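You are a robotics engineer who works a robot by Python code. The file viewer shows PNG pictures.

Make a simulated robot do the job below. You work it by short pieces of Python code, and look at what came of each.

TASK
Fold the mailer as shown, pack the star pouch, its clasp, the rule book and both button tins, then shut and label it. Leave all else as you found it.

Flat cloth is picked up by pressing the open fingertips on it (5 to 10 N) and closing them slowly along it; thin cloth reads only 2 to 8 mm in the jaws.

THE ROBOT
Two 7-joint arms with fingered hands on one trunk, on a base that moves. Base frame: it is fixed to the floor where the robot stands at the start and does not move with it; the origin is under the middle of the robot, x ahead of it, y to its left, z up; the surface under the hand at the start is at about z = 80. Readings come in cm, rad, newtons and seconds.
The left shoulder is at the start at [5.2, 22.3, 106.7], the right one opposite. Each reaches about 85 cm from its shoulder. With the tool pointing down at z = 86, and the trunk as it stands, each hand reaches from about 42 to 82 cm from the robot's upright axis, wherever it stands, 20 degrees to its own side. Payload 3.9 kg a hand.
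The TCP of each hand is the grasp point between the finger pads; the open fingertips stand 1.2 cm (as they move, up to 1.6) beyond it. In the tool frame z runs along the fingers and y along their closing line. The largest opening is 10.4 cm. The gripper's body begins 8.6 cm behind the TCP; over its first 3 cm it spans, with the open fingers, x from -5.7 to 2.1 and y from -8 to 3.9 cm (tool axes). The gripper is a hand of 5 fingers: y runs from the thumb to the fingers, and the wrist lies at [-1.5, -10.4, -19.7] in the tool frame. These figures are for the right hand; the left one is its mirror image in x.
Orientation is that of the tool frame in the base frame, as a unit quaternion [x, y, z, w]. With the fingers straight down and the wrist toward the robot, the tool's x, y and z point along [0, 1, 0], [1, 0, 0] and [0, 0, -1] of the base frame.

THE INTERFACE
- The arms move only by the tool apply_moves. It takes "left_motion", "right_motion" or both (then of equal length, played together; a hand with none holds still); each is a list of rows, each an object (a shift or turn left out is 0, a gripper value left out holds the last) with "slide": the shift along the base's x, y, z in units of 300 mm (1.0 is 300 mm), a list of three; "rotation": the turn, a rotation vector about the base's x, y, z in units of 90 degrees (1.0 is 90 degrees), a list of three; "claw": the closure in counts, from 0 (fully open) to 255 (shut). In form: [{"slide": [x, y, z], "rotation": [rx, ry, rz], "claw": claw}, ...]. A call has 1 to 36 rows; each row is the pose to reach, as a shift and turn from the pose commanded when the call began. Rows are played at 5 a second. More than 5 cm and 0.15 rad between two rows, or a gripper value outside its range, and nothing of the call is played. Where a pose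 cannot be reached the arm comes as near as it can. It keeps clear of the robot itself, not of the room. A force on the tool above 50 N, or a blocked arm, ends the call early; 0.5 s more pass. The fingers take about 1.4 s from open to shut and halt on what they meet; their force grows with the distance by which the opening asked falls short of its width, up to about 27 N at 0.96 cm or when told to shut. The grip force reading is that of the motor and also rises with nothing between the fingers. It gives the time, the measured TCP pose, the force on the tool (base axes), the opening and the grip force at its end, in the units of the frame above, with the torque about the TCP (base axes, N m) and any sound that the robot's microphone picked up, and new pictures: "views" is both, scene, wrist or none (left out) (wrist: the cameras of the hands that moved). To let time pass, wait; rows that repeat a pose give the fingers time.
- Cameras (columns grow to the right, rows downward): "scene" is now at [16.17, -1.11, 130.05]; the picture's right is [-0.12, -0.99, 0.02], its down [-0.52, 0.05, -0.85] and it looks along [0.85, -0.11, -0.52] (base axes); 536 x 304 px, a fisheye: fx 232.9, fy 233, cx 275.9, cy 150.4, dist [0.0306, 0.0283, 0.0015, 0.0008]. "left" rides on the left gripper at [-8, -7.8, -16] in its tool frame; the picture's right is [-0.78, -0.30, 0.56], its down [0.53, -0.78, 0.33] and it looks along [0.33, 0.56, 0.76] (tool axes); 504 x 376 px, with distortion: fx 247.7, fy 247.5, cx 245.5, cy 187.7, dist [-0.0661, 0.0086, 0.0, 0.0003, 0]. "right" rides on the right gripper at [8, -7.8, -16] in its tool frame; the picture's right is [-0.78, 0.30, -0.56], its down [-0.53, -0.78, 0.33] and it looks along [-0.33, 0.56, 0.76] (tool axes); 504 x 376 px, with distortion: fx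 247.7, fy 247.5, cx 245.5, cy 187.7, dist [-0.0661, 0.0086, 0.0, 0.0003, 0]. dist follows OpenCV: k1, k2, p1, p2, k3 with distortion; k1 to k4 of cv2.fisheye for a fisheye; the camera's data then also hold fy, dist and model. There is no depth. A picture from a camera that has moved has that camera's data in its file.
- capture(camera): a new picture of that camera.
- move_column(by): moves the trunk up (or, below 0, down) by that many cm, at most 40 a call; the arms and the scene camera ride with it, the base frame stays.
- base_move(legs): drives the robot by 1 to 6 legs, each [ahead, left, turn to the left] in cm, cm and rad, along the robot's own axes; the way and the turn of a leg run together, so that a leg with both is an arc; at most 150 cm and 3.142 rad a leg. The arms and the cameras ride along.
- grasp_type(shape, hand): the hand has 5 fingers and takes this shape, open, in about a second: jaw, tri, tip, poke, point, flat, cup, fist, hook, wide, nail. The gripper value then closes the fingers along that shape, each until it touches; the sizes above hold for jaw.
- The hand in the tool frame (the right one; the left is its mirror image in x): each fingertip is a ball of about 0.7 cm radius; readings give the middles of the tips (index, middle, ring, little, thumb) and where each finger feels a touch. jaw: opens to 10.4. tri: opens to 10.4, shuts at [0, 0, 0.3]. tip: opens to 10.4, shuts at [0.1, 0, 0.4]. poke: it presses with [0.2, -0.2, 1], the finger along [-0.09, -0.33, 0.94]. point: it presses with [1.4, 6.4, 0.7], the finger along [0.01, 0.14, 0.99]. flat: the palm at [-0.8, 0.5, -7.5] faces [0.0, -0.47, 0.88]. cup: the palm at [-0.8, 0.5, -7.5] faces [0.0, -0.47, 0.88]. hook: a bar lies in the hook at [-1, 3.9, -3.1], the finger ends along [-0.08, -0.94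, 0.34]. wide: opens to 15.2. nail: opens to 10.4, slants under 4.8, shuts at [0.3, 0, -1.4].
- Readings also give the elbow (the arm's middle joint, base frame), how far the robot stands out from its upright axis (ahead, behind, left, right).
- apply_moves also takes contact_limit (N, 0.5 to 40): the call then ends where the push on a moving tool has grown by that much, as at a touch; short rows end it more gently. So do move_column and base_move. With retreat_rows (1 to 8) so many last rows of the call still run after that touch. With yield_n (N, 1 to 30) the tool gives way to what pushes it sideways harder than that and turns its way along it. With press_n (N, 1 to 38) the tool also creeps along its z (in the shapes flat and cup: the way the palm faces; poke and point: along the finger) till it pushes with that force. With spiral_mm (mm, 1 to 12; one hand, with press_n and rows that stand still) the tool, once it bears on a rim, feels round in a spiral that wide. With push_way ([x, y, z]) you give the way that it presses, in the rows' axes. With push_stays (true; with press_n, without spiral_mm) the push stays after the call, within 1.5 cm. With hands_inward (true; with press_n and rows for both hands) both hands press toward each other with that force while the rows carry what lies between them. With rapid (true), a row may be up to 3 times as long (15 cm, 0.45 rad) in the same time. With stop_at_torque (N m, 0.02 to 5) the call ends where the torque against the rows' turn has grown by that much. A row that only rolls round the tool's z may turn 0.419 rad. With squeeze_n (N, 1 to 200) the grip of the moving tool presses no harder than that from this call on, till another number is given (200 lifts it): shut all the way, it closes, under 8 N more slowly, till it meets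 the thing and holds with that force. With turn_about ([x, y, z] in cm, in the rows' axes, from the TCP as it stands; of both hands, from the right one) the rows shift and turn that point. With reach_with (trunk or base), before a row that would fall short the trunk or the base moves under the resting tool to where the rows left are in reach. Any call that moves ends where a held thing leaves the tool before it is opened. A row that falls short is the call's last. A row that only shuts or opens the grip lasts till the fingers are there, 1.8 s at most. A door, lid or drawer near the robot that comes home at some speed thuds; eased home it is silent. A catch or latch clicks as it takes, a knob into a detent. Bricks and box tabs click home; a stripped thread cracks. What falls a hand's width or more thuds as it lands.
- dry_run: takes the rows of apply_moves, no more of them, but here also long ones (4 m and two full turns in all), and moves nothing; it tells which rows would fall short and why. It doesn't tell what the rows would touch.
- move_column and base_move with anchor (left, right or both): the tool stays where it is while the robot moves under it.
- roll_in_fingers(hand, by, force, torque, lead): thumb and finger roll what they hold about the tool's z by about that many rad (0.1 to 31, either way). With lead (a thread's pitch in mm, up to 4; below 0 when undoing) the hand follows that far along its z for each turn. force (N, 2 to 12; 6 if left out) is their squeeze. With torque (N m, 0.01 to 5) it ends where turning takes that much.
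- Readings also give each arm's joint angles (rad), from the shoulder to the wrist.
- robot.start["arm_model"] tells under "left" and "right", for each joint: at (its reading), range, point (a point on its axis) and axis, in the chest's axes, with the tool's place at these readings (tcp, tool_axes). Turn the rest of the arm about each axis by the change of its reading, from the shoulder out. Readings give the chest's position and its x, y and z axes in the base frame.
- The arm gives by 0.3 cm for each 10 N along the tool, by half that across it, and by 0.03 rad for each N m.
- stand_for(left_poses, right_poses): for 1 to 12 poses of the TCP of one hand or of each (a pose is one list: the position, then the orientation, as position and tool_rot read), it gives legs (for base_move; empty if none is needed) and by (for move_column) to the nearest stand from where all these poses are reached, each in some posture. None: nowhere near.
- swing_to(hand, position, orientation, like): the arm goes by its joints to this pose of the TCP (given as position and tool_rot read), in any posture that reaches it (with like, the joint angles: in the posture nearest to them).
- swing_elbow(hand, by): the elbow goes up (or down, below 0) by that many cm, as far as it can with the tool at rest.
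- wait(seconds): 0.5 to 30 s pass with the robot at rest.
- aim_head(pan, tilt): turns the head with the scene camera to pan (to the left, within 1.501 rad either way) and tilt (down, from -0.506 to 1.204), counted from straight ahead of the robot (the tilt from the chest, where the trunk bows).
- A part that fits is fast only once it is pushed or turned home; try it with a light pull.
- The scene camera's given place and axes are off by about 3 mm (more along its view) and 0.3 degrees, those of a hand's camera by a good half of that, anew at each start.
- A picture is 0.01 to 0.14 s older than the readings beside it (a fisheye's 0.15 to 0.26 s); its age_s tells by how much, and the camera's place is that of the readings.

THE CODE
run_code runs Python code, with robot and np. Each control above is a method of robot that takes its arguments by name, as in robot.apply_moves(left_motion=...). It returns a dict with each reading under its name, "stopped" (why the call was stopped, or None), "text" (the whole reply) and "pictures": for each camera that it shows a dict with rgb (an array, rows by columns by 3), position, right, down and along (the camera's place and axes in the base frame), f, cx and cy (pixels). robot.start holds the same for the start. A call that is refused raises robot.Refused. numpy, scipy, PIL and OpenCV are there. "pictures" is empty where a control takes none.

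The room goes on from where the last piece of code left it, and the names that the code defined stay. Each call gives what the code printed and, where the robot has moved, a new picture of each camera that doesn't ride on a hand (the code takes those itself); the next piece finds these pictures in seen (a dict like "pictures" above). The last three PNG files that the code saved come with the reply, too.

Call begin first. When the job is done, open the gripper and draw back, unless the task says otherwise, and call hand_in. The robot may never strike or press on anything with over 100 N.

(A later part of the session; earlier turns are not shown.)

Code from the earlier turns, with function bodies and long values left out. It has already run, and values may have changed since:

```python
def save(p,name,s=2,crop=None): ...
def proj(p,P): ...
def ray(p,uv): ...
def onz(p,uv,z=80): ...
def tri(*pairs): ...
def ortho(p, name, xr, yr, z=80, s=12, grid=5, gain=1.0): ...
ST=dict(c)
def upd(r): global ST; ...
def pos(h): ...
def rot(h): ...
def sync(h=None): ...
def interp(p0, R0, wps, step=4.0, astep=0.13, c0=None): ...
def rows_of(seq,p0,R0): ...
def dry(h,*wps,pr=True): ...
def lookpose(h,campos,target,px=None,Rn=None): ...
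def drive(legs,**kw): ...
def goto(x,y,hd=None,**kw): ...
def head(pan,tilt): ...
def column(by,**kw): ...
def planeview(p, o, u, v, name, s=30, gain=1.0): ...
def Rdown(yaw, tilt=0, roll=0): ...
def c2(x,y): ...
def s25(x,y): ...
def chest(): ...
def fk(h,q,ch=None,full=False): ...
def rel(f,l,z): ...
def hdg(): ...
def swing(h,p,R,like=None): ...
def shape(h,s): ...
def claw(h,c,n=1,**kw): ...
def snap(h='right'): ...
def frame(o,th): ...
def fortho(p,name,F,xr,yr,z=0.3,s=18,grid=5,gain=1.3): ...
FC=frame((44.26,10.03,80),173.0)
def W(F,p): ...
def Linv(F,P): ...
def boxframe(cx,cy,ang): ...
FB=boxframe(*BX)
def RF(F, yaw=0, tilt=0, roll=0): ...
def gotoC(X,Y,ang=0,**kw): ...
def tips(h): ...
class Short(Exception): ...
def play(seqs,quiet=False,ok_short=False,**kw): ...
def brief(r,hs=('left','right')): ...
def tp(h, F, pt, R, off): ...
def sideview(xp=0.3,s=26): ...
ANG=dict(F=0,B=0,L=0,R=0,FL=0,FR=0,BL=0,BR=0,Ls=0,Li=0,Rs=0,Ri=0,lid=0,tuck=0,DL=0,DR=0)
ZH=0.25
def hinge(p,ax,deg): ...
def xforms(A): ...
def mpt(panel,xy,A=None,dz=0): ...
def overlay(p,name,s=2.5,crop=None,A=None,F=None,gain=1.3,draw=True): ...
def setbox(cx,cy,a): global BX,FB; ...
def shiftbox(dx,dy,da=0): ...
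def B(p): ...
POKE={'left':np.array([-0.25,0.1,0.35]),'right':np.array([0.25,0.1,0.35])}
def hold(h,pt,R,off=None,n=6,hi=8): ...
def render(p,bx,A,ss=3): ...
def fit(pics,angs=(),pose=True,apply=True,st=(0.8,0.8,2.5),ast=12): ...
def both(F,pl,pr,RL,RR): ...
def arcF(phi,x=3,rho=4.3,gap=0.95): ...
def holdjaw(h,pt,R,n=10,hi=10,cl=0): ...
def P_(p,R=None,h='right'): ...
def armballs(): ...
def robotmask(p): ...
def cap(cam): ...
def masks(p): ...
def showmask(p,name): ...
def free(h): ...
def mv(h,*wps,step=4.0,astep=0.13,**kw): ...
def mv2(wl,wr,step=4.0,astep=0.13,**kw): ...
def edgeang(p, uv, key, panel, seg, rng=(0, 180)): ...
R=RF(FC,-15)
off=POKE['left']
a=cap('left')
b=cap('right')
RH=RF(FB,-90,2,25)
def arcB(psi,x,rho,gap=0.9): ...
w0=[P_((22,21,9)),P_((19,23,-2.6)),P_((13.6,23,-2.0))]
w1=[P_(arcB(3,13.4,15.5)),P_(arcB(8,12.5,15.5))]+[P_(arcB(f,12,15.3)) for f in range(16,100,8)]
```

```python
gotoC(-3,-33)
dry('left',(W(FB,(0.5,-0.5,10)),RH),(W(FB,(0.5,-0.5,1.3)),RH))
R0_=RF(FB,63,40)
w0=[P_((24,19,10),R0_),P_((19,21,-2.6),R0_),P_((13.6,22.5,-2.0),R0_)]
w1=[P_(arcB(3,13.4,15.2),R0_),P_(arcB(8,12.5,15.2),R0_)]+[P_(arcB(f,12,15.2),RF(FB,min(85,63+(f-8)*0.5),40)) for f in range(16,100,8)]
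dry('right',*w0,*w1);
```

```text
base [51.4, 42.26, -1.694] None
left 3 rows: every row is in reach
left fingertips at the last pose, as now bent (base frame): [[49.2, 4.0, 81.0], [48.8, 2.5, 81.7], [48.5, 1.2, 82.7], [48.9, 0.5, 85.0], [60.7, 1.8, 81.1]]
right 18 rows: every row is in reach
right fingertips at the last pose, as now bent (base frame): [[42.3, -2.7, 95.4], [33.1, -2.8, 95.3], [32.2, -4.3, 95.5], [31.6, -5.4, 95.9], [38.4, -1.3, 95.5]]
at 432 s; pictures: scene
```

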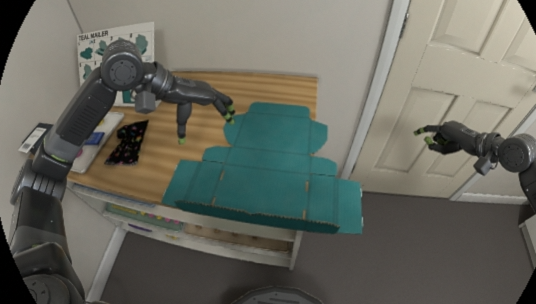

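```python
holdjaw('left',(0.5,-0.5),RH,n=16,hi=12,cl=10); print(B(tips('left')))
mv('right',*w0[:2],quiet=True); print(B(tips('right')),Linv(FC,ST['right_elbow']))
overlay(cap('left'),'a.png',2); overlay(cap('right'),'b.png',2);
```

```text
t=441.5
 l C=[-11.4    6.05   1.3 ] F=[-1.2  -0.05 16.2 ] T=[-0.03  0.14 -0.09] gap=9.35 gf=0.1
  # left_mean force: [1.39, 0.85, 13.99]
  # left_still pressing with: 16
  # left_touch: [[-1.04, 6.19, 0.83], -, -, -, [-0.31, -6.57, 0.69]]
  # right_mean force: [0.25, -0.11, 0.01]
[[ 6.13 -0.87  0.96]
 [ 6.12  0.69  1.59]
 [ 6.12  2.1   2.7 ]
 [ 6.01  2.58  4.97]
 [-5.42 -0.2   1.07]]
[[19.21 20.92 -2.84]
 [28.2  18.81 -2.86]
 [29.43 20.01 -2.72]
 [30.28 20.92 -2.3 ]
 [22.66 18.62 -2.73]] [ 34.88 -11.91   4.3 ]
at 445 s; pictures: scene, a.png, b.png
```

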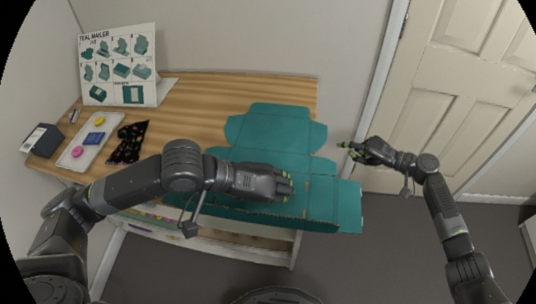

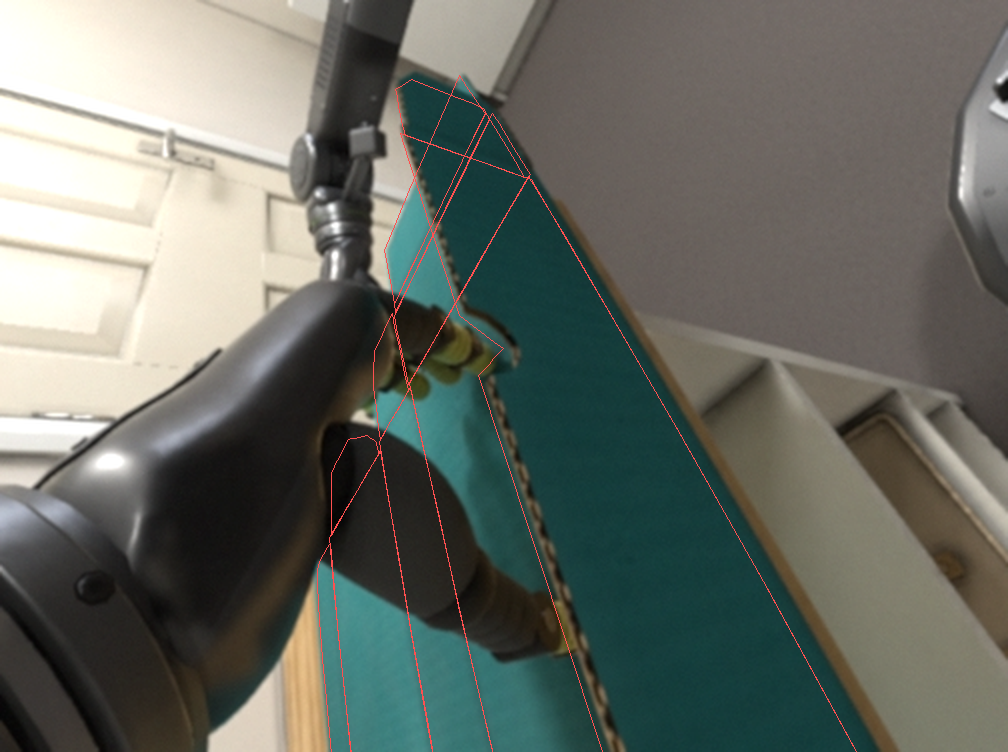

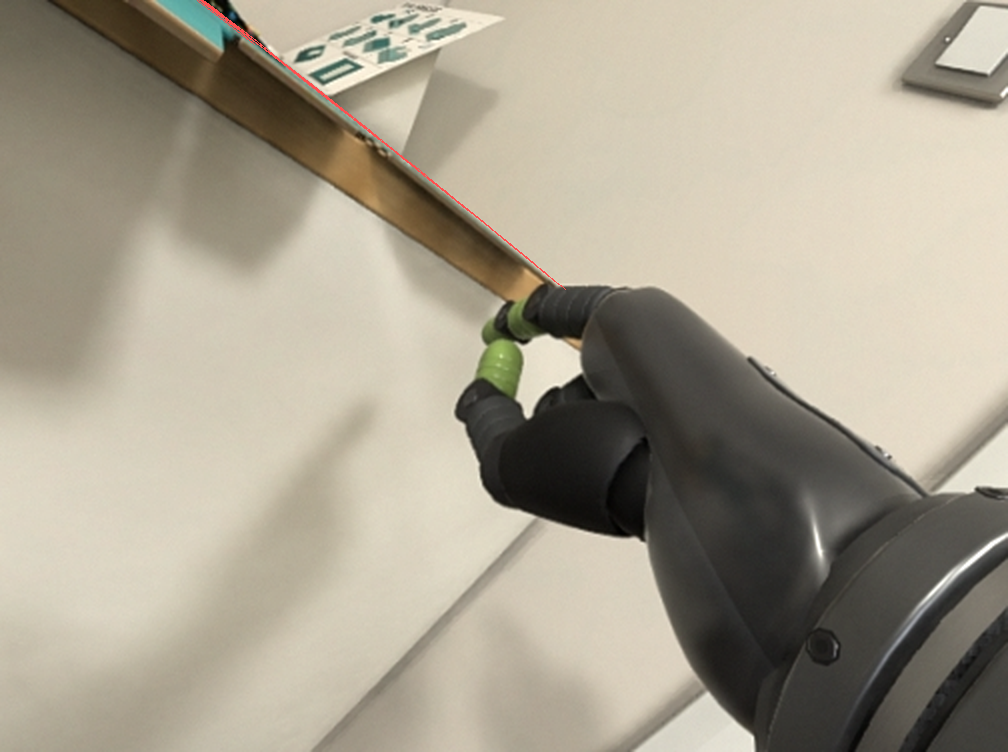

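```python
r=mv('right',w0[2],*w1[:6],(None,None,None,3),step=0.8); print(B(tips('right')[0]))
A=dict(ANG); ANG.update(B=38,lid=12,DR=15)
a=cap('right'); c=cap('scene'); overlay(a,'a.png',2); overlay(c,'b.png',crop='auto');
```

```text
t=453.7
 r C=[ 5.51 26.49  5.03] F=[ 1.51  0.79 -2.2 ] T=[-0.01  0.04 -0.03] gap=0.0 gf=0.1
  # left_mean force: [-0.8, 0.53, 17.32]
  # left_still pressing with: 16
  # left_touch: [[-1.0, 5.8, 1.05], -, -, -, [-0.29, -6.53, 0.79]]
  # right_mean force: [-1.26, -1.03, -1.54]
  # right_touch: [[1.8, 6.03, -3.32], -, -, -, -]
[12.12 19.9   8.99]
at 454 s; pictures: scene, a.png, b.png
```

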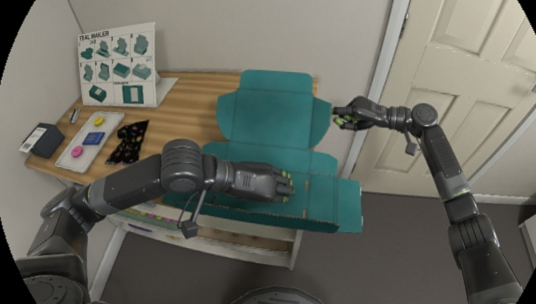

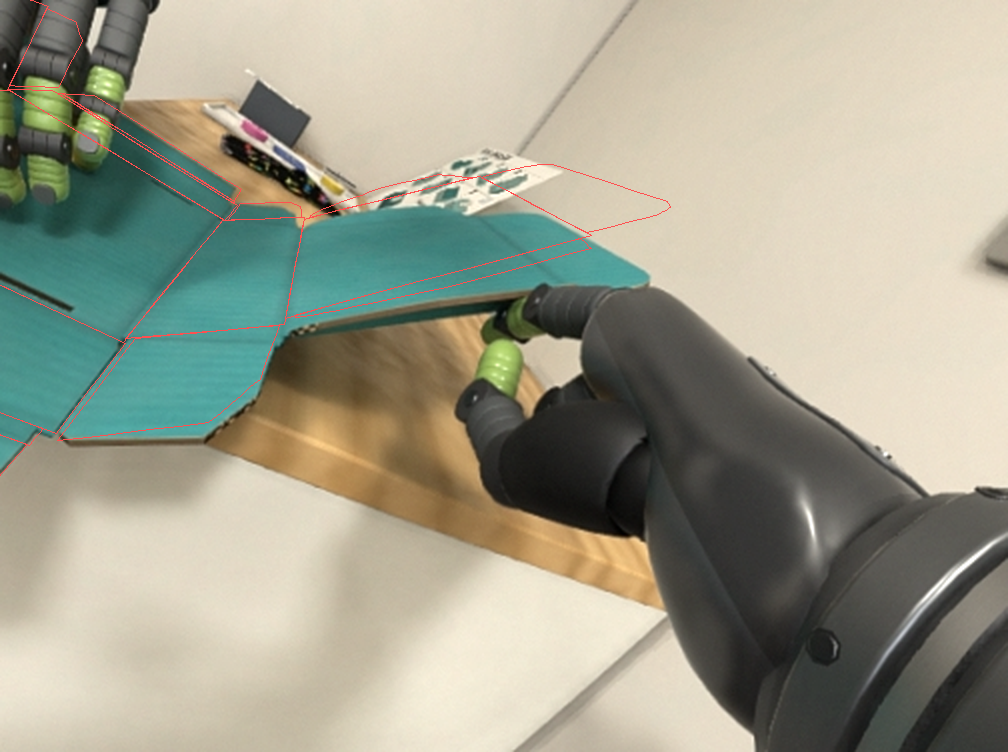

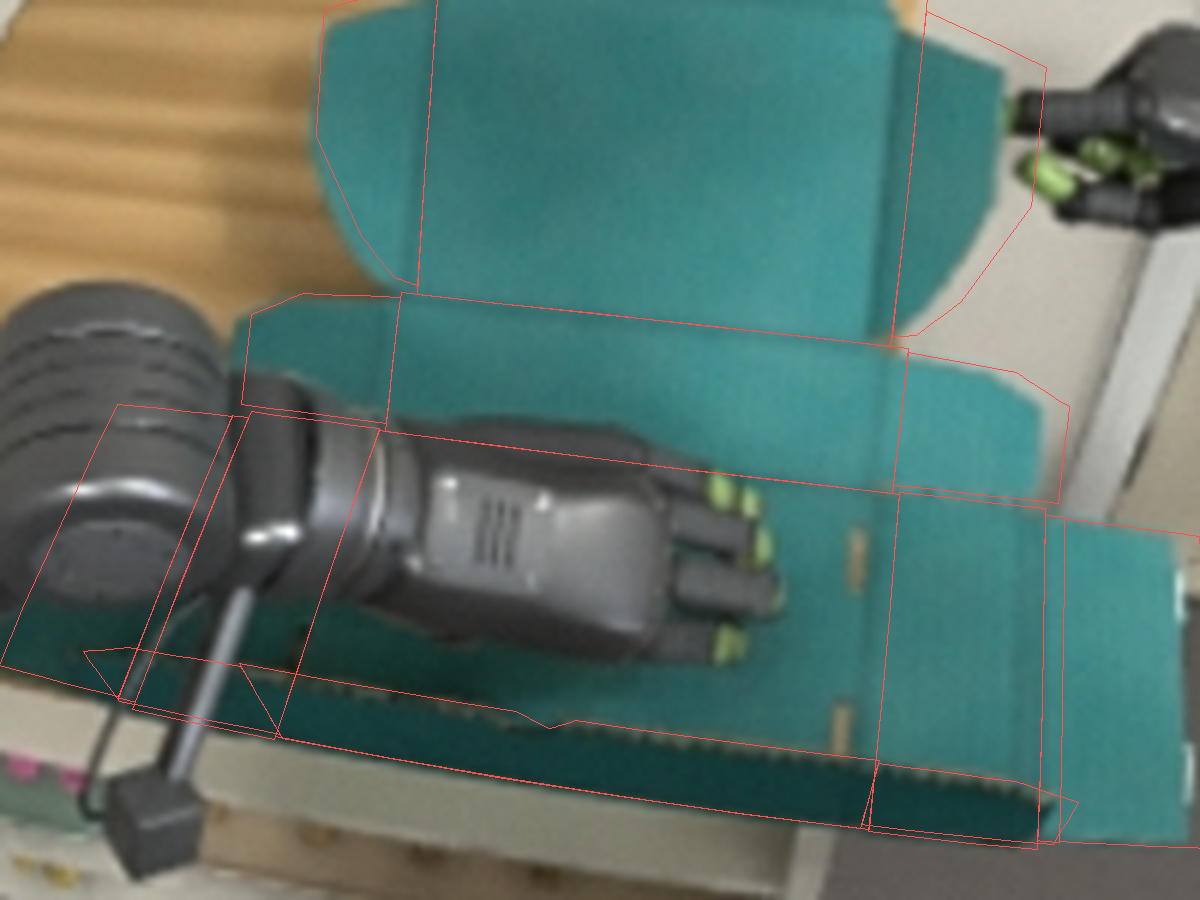

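```python
r=mv('right',*w1[6:],(None,None,None,3),step=1.0); print(B(tips('right')[0]))
ANG.update(B=85,lid=10,DR=20)
a=cap('right'); c=cap('scene'); fit([a,cap('left')],['B','lid','DR'],pose=False); overlay(a,'a.png',2); overlay(c,'b.png',2.5);
```

```text
t=460.5
 r C=[ 5.32 14.07 11.22] F=[1.79 1.83 0.  ] T=[-0.05  0.02 -0.07] gap=0.0 gf=0.1
  # left_mean force: [-0.93, 0.0, 15.4]
  # left_still pressing with: 16
  # left_touch: [[-0.92, 5.68, 1.04], -, -, -, [-0.23, -6.47, 0.84]]
  # right_mean force: [-0.72, -1.43, -0.12]
  # right_touch: [[1.92, 6.68, 0.4], -, -, -, -]
[12.15  6.87 15.26]
fit [-11.85   6.46  -0.71] {'B': np.float64(90.2), 'lid': np.float64(5.8), 'DR': np.float64(19.1)} cost 7480 -> 5722
at 461 s; pictures: scene, a.png, b.png
```

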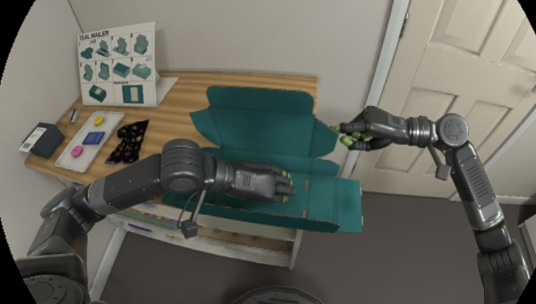

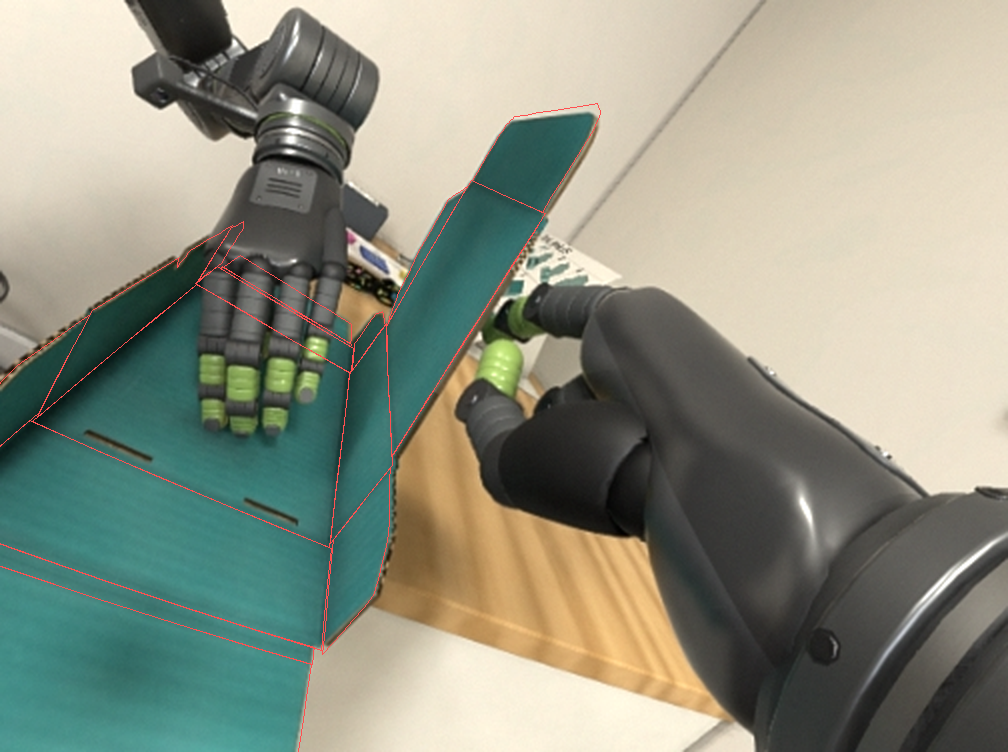

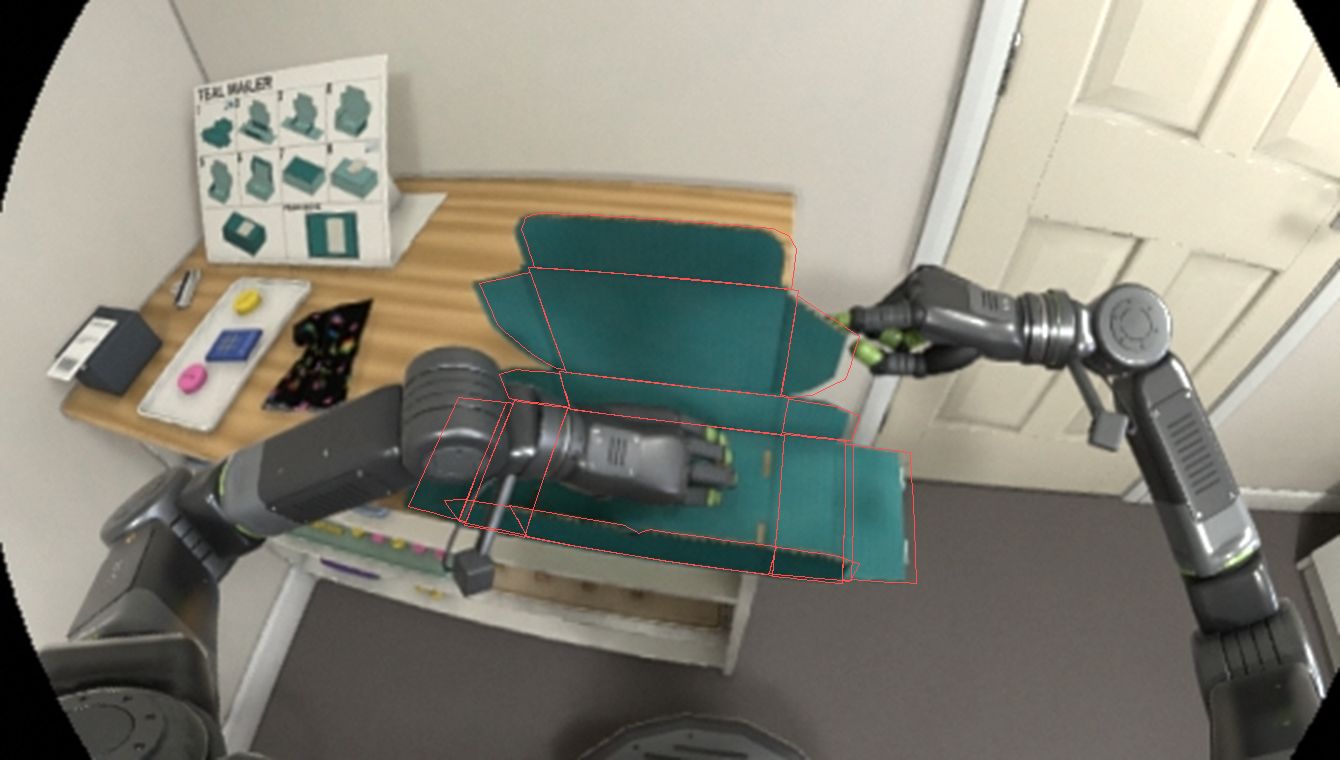

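```python
RP=RF(FB,98,25)
w=[P_((11,8.0,13)),P_((8.5,8.6,9)),P_(arcB(88,8,5.0))]
dry('right',*w,P_(arcB(130,8,5.0)))
r=mv('right',*w,(None,None,None,3),step=0.8); print(B(tips('right')[0]))
r=mv('right',*[P_(arcB(f,8,5.0)) for f in (98,108,118)],(None,None,None,3),step=0.5); print(B(tips('right')[0]))
ANG.update(B=110,lid=0,DR=0)
a=cap('right'); c=cap('scene'); fit([a,cap('left')],['B','lid','DR'],pose=False); overlay(a,'a.png',2); overlay(c,'b.png',2.5);
```

```text
right 4 rows: every row is in reach
right fingertips at the last pose, as now bent (base frame): [[46.5, -1.7, 84.4], [37.8, -4.0, 86.7], [37.3, -5.6, 87.0], [37.1, -6.8, 87.5], [42.5, -1.3, 85.6]]
t=466.6
 r C=[ 1.87 16.99  2.29] F=[-0.63  1.84  1.  ] T=[-0.1   0.03 -0.11] gap=0.0 gf=0.1
  # left_mean force: [-1.64, 1.0, 16.61]
  # left_still pressing with: 16
  # left_touch: [[-0.98, 5.7, 1.04], -, -, -, [-0.29, -6.57, 0.84]]
  # right_mean force: [-0.48, -2.12, 0.89]
  # right_touch: [[2.04, 5.96, -1.81], -, -, -, -]
[8.12 8.54 4.93]
t=468.6
 r C=[ 1.8  14.54  2.26] F=[ 0.47  4.39 -0.1 ] T=[-0.12 -0.   -0.25] gap=0.0 gf=0.0
  # left_mean force: [-1.03, 1.24, 17.3]
  # left_still pressing with: 16
  # left_touch: [[-0.98, 5.66, 0.94], -, -, -, [-0.38, -6.44, 0.78]]
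  # right_mean force: [-1.35, -4.68, -0.3]
  # right_touch: [[1.9, 6.72, 0.45], -, -, -, -]
[8.07 6.13 4.9 ]
fit [-11.85   6.46  -0.71] {'B': np.float64(115.9), 'lid': np.float64(-1.9), 'DR': np.float64(11.5)} cost 15586 -> 8821
at 469 s; pictures: scene, a.png, b.png
```

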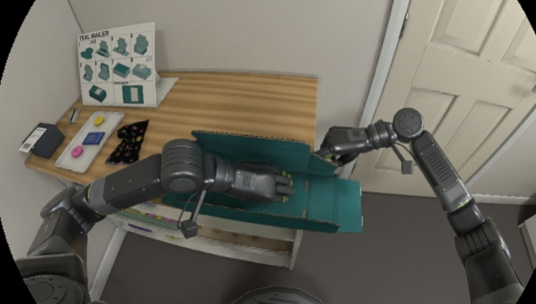

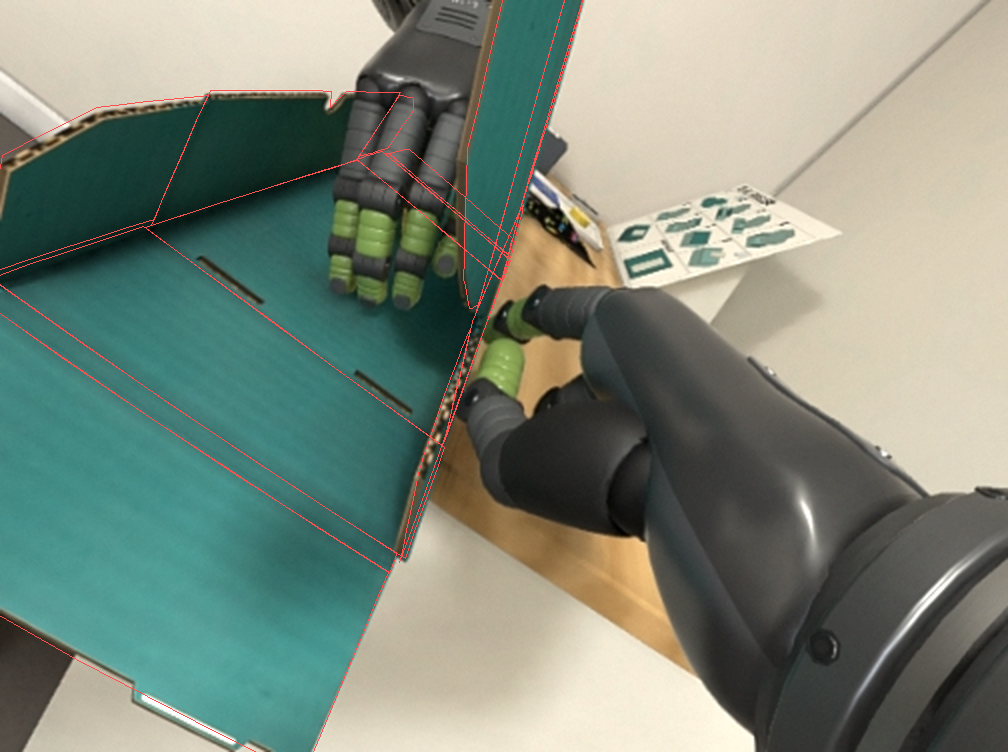

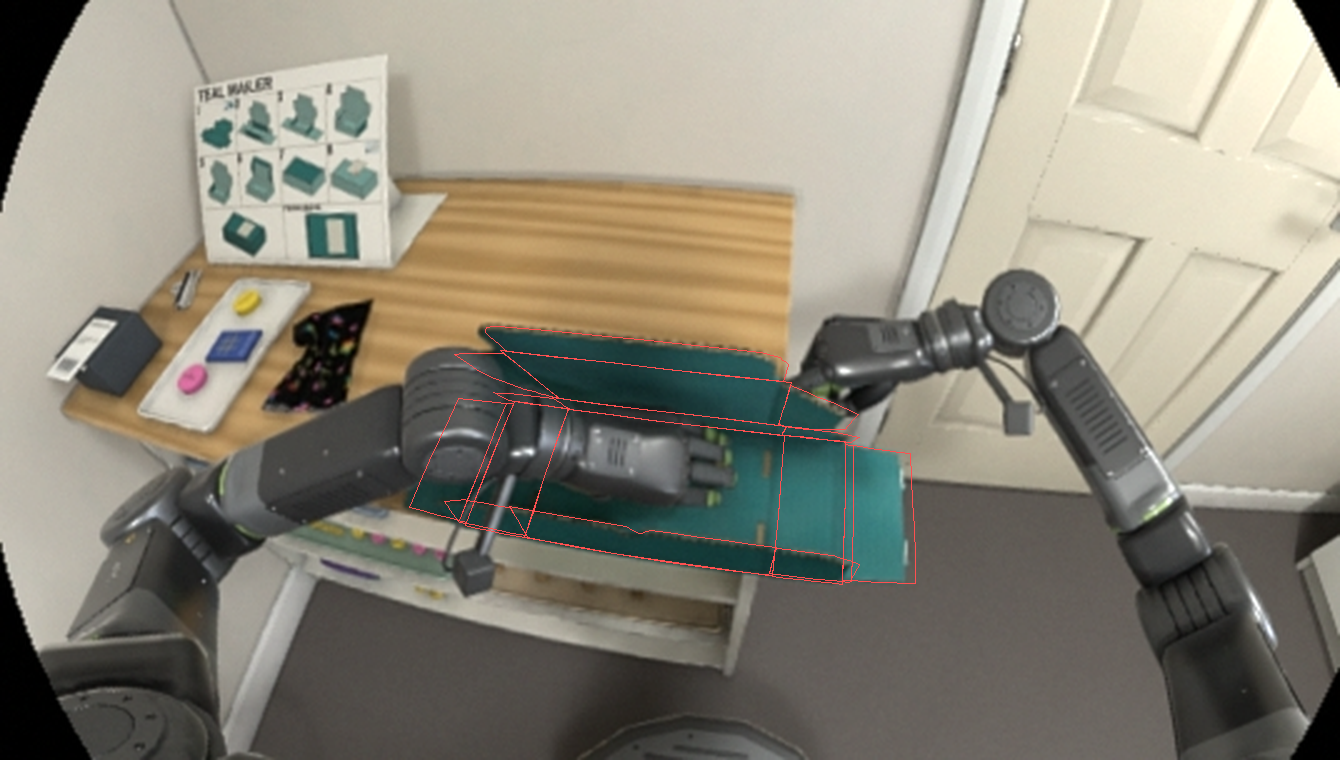

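```python
r=mv('right',*[P_(arcB(f,8,5.0)) for f in (126,135)],(None,None,None,3),step=0.4); print(B(tips('right')[0]))
ANG.update(B=128,lid=-15)
a=cap('right'); fit([a,cap('left')],['B','lid','DR'],pose=False); overlay(a,'a.png',2)
r=mv('right',*[P_(arcB(f,8.5,5.0)) for f in (120,100,80)],P_((9,11,5)),step=0.6,quiet=True)
upd(robot.wait(seconds=2))
ANG.update(B=90,lid=0)
a=cap('right'); fit([a,cap('left')],['B','lid','DR'],pose=False); overlay(a,'b.png',2);
```

```text
t=472.7
 r C=[ 1.84 13.36  1.91] F=[0.07 9.28 4.5 ] T=[-0.27  0.24 -0.5 ] gap=9.59 gf=0.0
  # left_mean force: [-0.46, 2.69, 17.31]
  # left_still pressing with: 16
  # left_touch: [[-0.9, 5.69, 0.96], -, -, -, [-0.31, -6.51, 0.87]]
  # right_mean force: [-2.52, -8.01, 4.6]
  # right_touch: [[1.68, 6.78, 0.5], -, -, -, -]
[8.08 5.23 4.75]
fit [-11.85   6.46  -0.71] {'B': np.float64(125.4), 'lid': np.float64(-10.1), 'DR': np.float64(12.5)} cost 9730 -> 9407
fit [-11.85   6.46  -0.71] {'B': np.float64(97.6), 'lid': np.float64(-4.2), 'DR': np.float64(11.8)} cost 12712 -> 7872
at 480 s; pictures: scene, a.png, b.png
```

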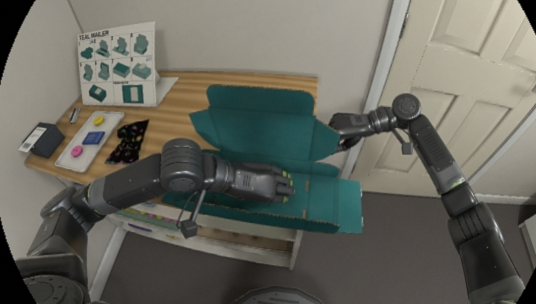

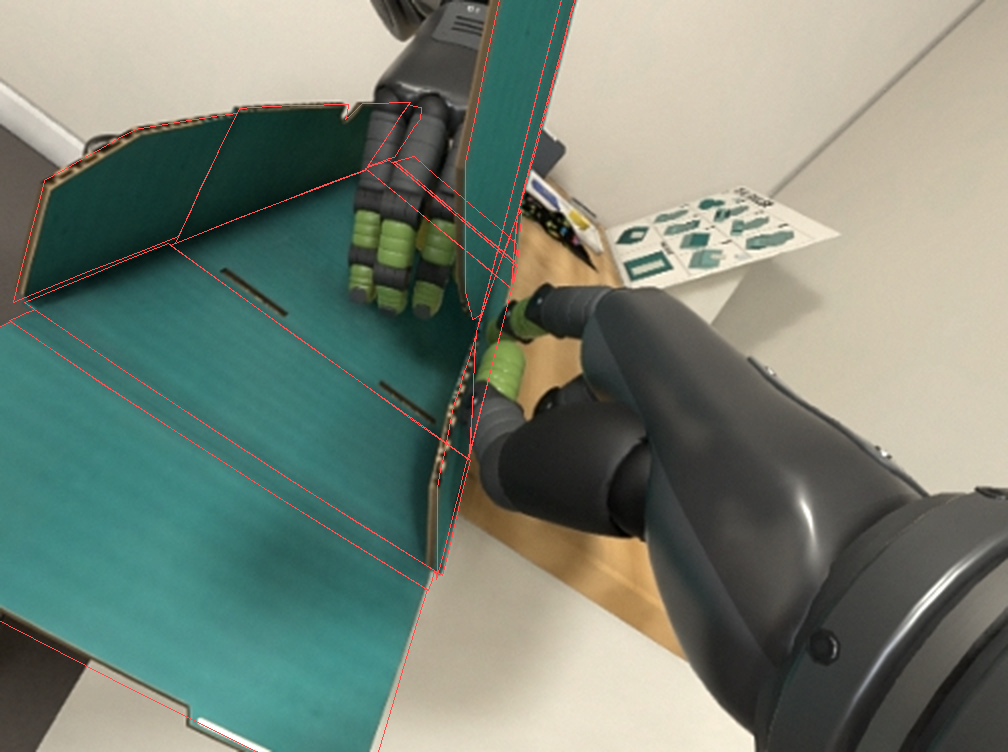

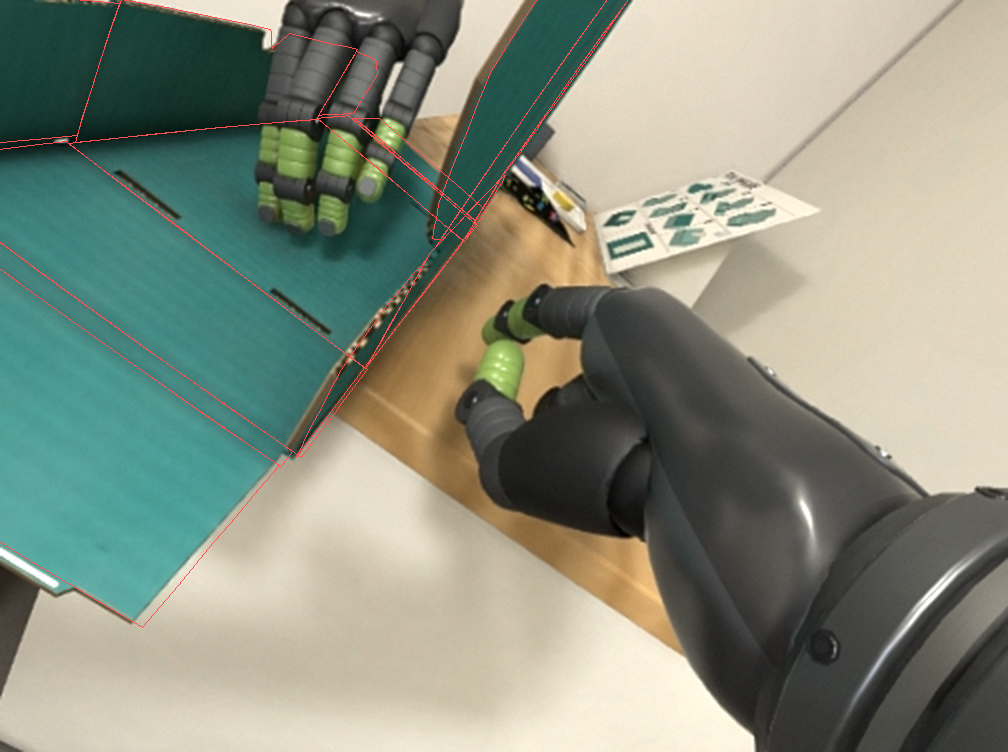

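```python
mv('right',P_((22,13,6)),P_((24,11,12),RF(FB,35,5)),P_((22,2,14),RF(FB,35,5)),quiet=True)
mv('left',(pos('left')+[0,0,2.5],None),quiet=True)
RH=RF(FB,-90,1.5,12)
holdjaw('left',(-4,-1),RH,n=10,hi=3.8,cl=70); print(B(tips('left')))
ANG.update(B=95,lid=-2)
a=cap('left'); b=cap('right'); fit([a,b],['F','B','lid','DR']); overlay(a,'a.png',2); overlay(b,'b.png',2);
```

```text
t=492.4
 l C=[-15.83   5.35   1.55] F=[ 1.34 -1.04 11.  ] T=[-0.02  0.45  0.04] gap=7.65 gf=0.1
  # left_mean force: [-0.59, 0.66, 9.18]
  # left_still pressing with: 10
  # left_touch: [[-0.97, 4.84, 1.04], -, -, -, [-0.31, -5.21, 1.02]]
  # right_mean force: [-0.09, -0.07, -0.13]
[[ 0.49 -1.71  1.13]
 [ 0.48 -0.03  1.44]
 [ 0.51  1.49  2.17]
 [ 0.7   2.73  3.89]
 [-8.58 -1.06  1.19]]
fit [-12.28   6.28  -0.5 ] {'F': np.float64(94.9), 'B': np.float64(96.4), 'lid': np.float64(-2.2), 'DR': np.float64(12.2)} cost 8539 -> 6398
at 492 s; pictures: scene, a.png, b.png
```

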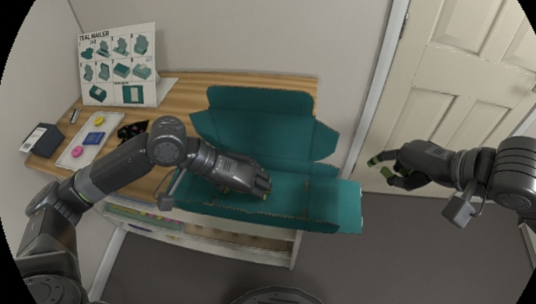

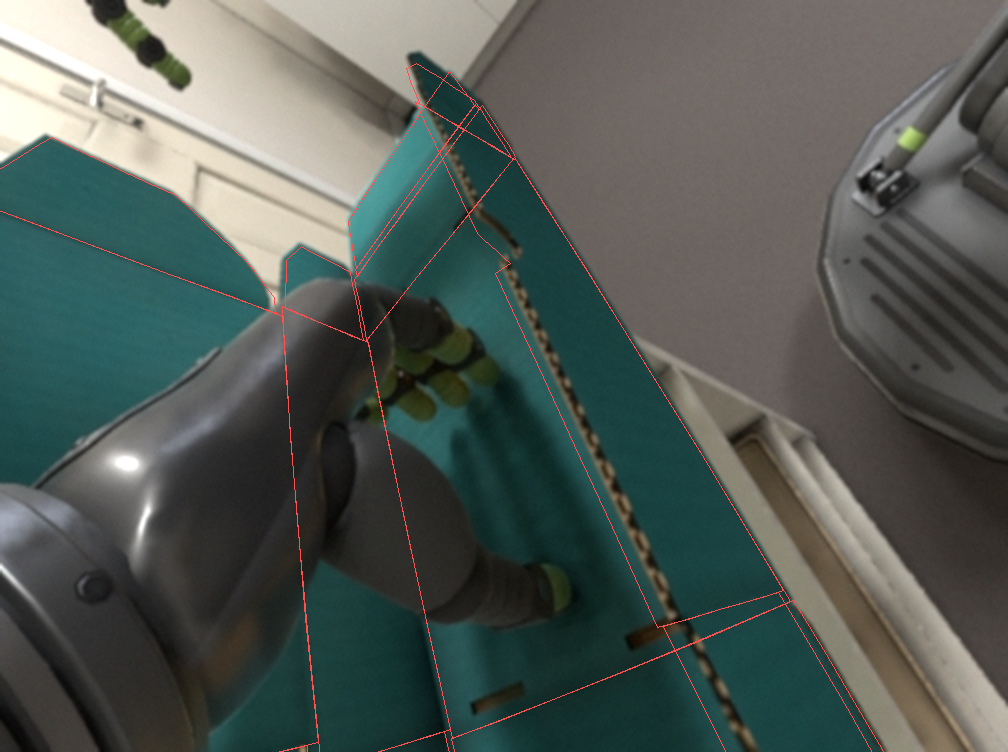

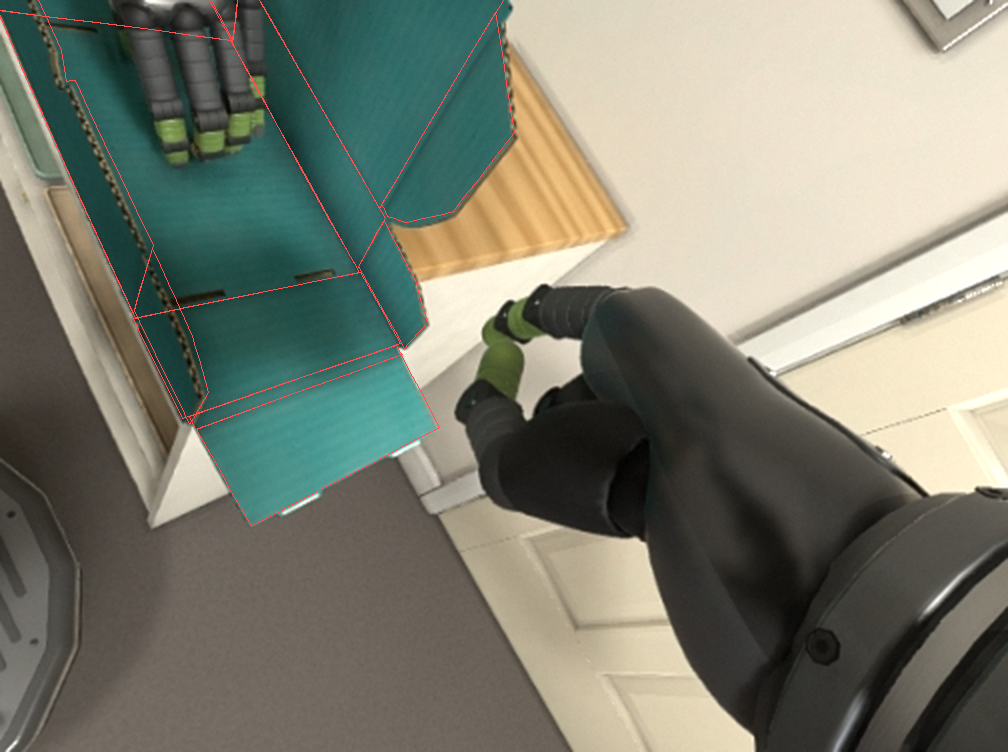

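```python
ANG['F']=90
gotoC(-8,-42,anchor='left'); brief(ST)
def arcE(s,fb,phi,rho=5.4,z=4.6,gap=0.85):
    # s=+1 right, -1 left ; fb=+1 back ear, -1 front ear
    a=np.radians(phi); return (s*(11+rho*np.cos(a)+gap*np.sin(a)),fb*(7.4-rho*np.sin(a)+gap*np.cos(a)),z)
RP=RF(FB,35,3)
wb=[P_((21,3,12)),P_((21,10,10)),P_((18,10,4.8))]+[P_(arcE(1,1,f)) for f in (0,15,30,45,60,75,90,105,120,135)]
dry('right',*wb)
RP2=RF(FB,70,3)
wf=[P_((17,-10,10),RP2),P_((17,-10,4.6),RP2)]+[P_(arcE(1,-1,f),RP2) for f in (0,15,30,45,60,75,90,105,120,135)]
dry('right',*wf);
```

```text
base [57.21, 50.71, -1.695] None
t=495.8
 l C=[-15.8    5.66   1.38] F=[ 0.33 -2.68 10.7 ] T=[-0.03  0.46  0.18] gap=7.38 gf=0.1
 r C=[10.03 -5.12 13.29] F=[0.03 0.61 0.1 ] T=[-0.02 -0.01  0.02] gap=0.0 gf=0.1
  # left_still pressing with: 10
  # left_touch: [[-0.94, 4.86, 1.19], -, -, -, [-0.53, -5.24, 1.11]]
right 14 rows: every row is in reach
right fingertips at the last pose, as now bent (base frame): [[47.6, 0.5, 84.5], [42.2, 5.9, 89.8], [40.6, 5.4, 90.3], [39.6, 4.9, 90.8], [46.4, 3.7, 87.0]]
right 13 rows: every row is in reach
right fingertips at the last pose, as now bent (base frame): [[48.3, 6.3, 84.5], [40.8, 7.6, 89.8], [39.8, 6.4, 90.3], [39.2, 5.3, 90.8], [45.5, 8.3, 87.0]]
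at 496 s; pictures: scene
```

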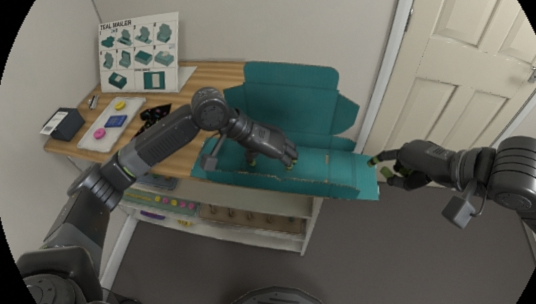

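```python
mv('right',*wb[:3],step=2.5,quiet=True)
r=mv('right',*wb[3:10],(None,None,None,3),step=0.7); print(B(tips('right')[0]))
r=mv('right',*wb[10:],(None,None,None,3),step=0.7); print(B(tips('right')[0]))
ANG['BR']=130
overlay(cap('right'),'a.png',2)
r=mv('right',*[P_(arcE(1,1,f,gap=1.0)) for f in (115,95,75)],P_((15,0,5)),P_((17,-1,11)),step=1,quiet=True)
ANG['BR']=95
overlay(cap('right'),'b.png',2);
```

```text
t=504.5
 r C=[4.3  3.71 4.15] F=[ 0.93 -0.19  0.8 ] T=[-0.02  0.01  0.04] gap=0.0 gf=0.1
  # left_mean force: [0.9, 1.33, 9.66]
  # left_still pressing with: 10
  # left_touch: [[-0.83, 4.6, 1.17], -, -, -, [-0.34, -4.89, 1.1]]
  # right_mean force: [-0.54, -0.07, -0.08]
  # right_touch: [[1.99, 6.87, -0.28], -, -, -, -]
[11.85  1.88  4.47]
t=507.1
 r C=[0.18 4.67 4.21] F=[ 1.09  0.13 -0.1 ] T=[ 0.02  0.   -0.04] gap=0.0 gf=0.0
  # left_mean force: [0.56, 1.17, 9.53]
  # left_still pressing with: 10
  # left_touch: [[-0.89, 4.7, 1.08], -, -, -, [-0.23, -4.86, 1.09]]
  # right_mean force: [-0.75, 0.47, -0.17]
  # right_touch: [[1.5, 7.04, 0.09], -, -, -, -]
[7.72 2.8  4.53]
at 511 s; pictures: scene, a.png, b.png
```

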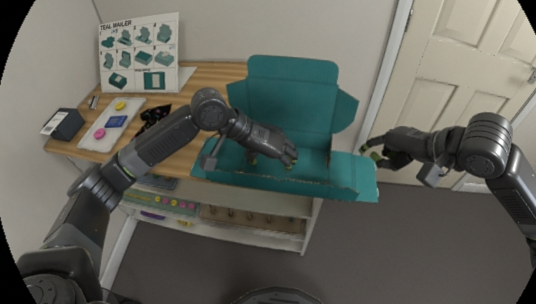

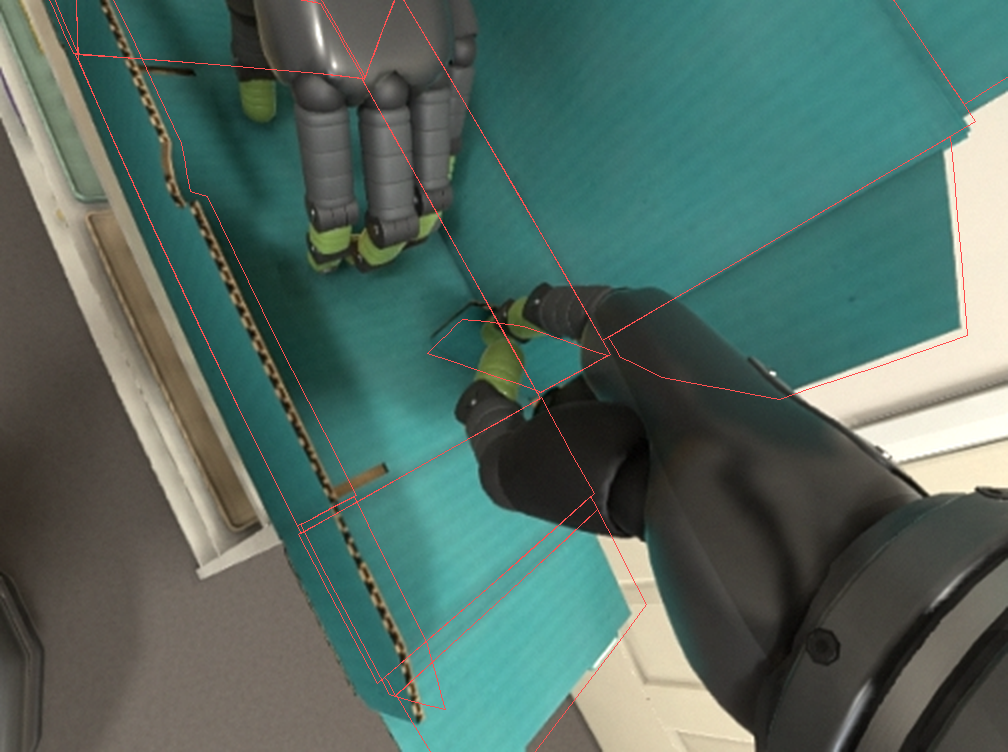

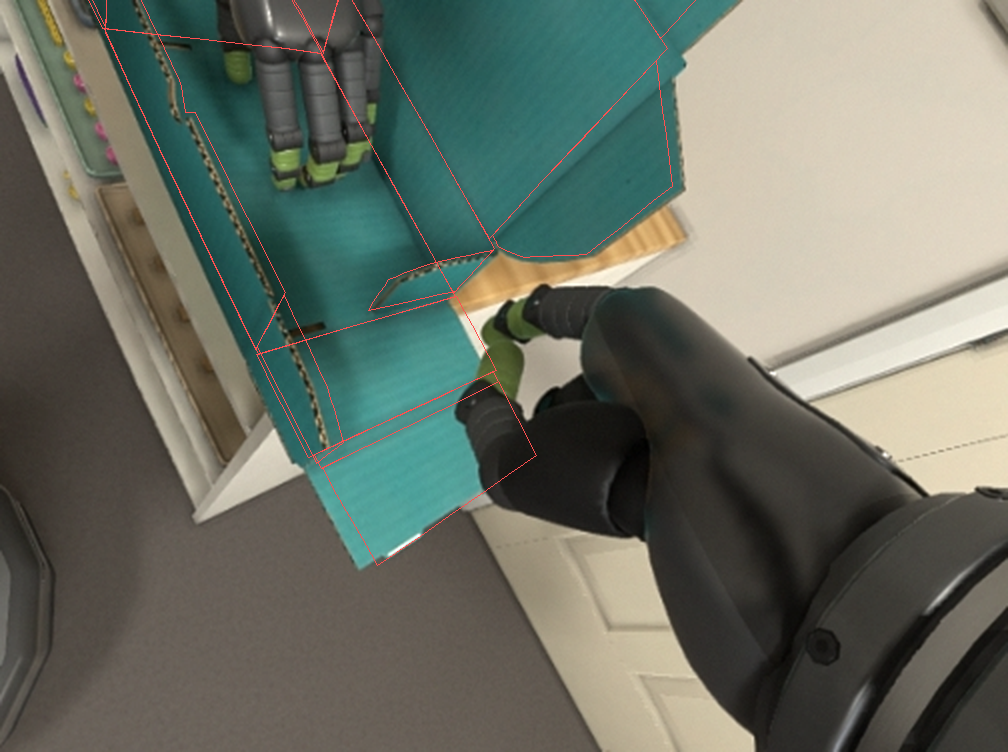

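```python
fit([cap('left'),cap('right')],['B','lid'])
wf=[P_((17,-10,11),RP2),P_((17,-10,4.6),RP2)]+[P_(arcE(1,-1,f),RP2) for f in (0,15,30,45,60,75,90,105,120,135)]
mv('right',*wf[:2],step=2.5,quiet=True)
r=mv('right',*wf[2:],(None,None,None,3),step=0.7); print(B(tips('right')[0]))
ANG['FR']=135
overlay(cap('right'),'a.png',2)
r=mv('right',*[P_(arcE(1,-1,f,gap=1.0),RP2) for f in (115,95,75)],P_((15,-2,5),RP2),P_((17,-1,11),RP2),step=1,quiet=True)
ANG['FR']=95
fit([cap('left'),cap('right')],['B','lid'])
overlay(cap('right'),'b.png',2);
```

```text
fit [-12.41   6.02  -2.03] {'B': np.float64(87.6), 'lid': np.float64(-0.7)} cost 10819 -> 6716
t=519.6
 r C=[1.94 1.91 4.34] F=[0.93 0.62 0.5 ] T=[-0.04  0.03 -0.01] gap=0.0 gf=0.1
  # left_mean force: [0.09, 1.04, 10.73]
  # left_still pressing with: 10
  # left_touch: [[-0.9, 4.72, 1.08], -, -, -, [-0.2, -5.05, 1.13]]
  # right_mean force: [-0.87, -0.22, -0.03]
  # right_touch: [[1.76, 6.78, 0.47], -, -, -, -]
[ 8.11 -2.97  4.69]
fit [-12.19   6.13  -1.58] {'B': np.float64(86.6), 'lid': np.float64(1.3)} cost 7225 -> 6395
at 523 s; pictures: scene, a.png, b.png
```

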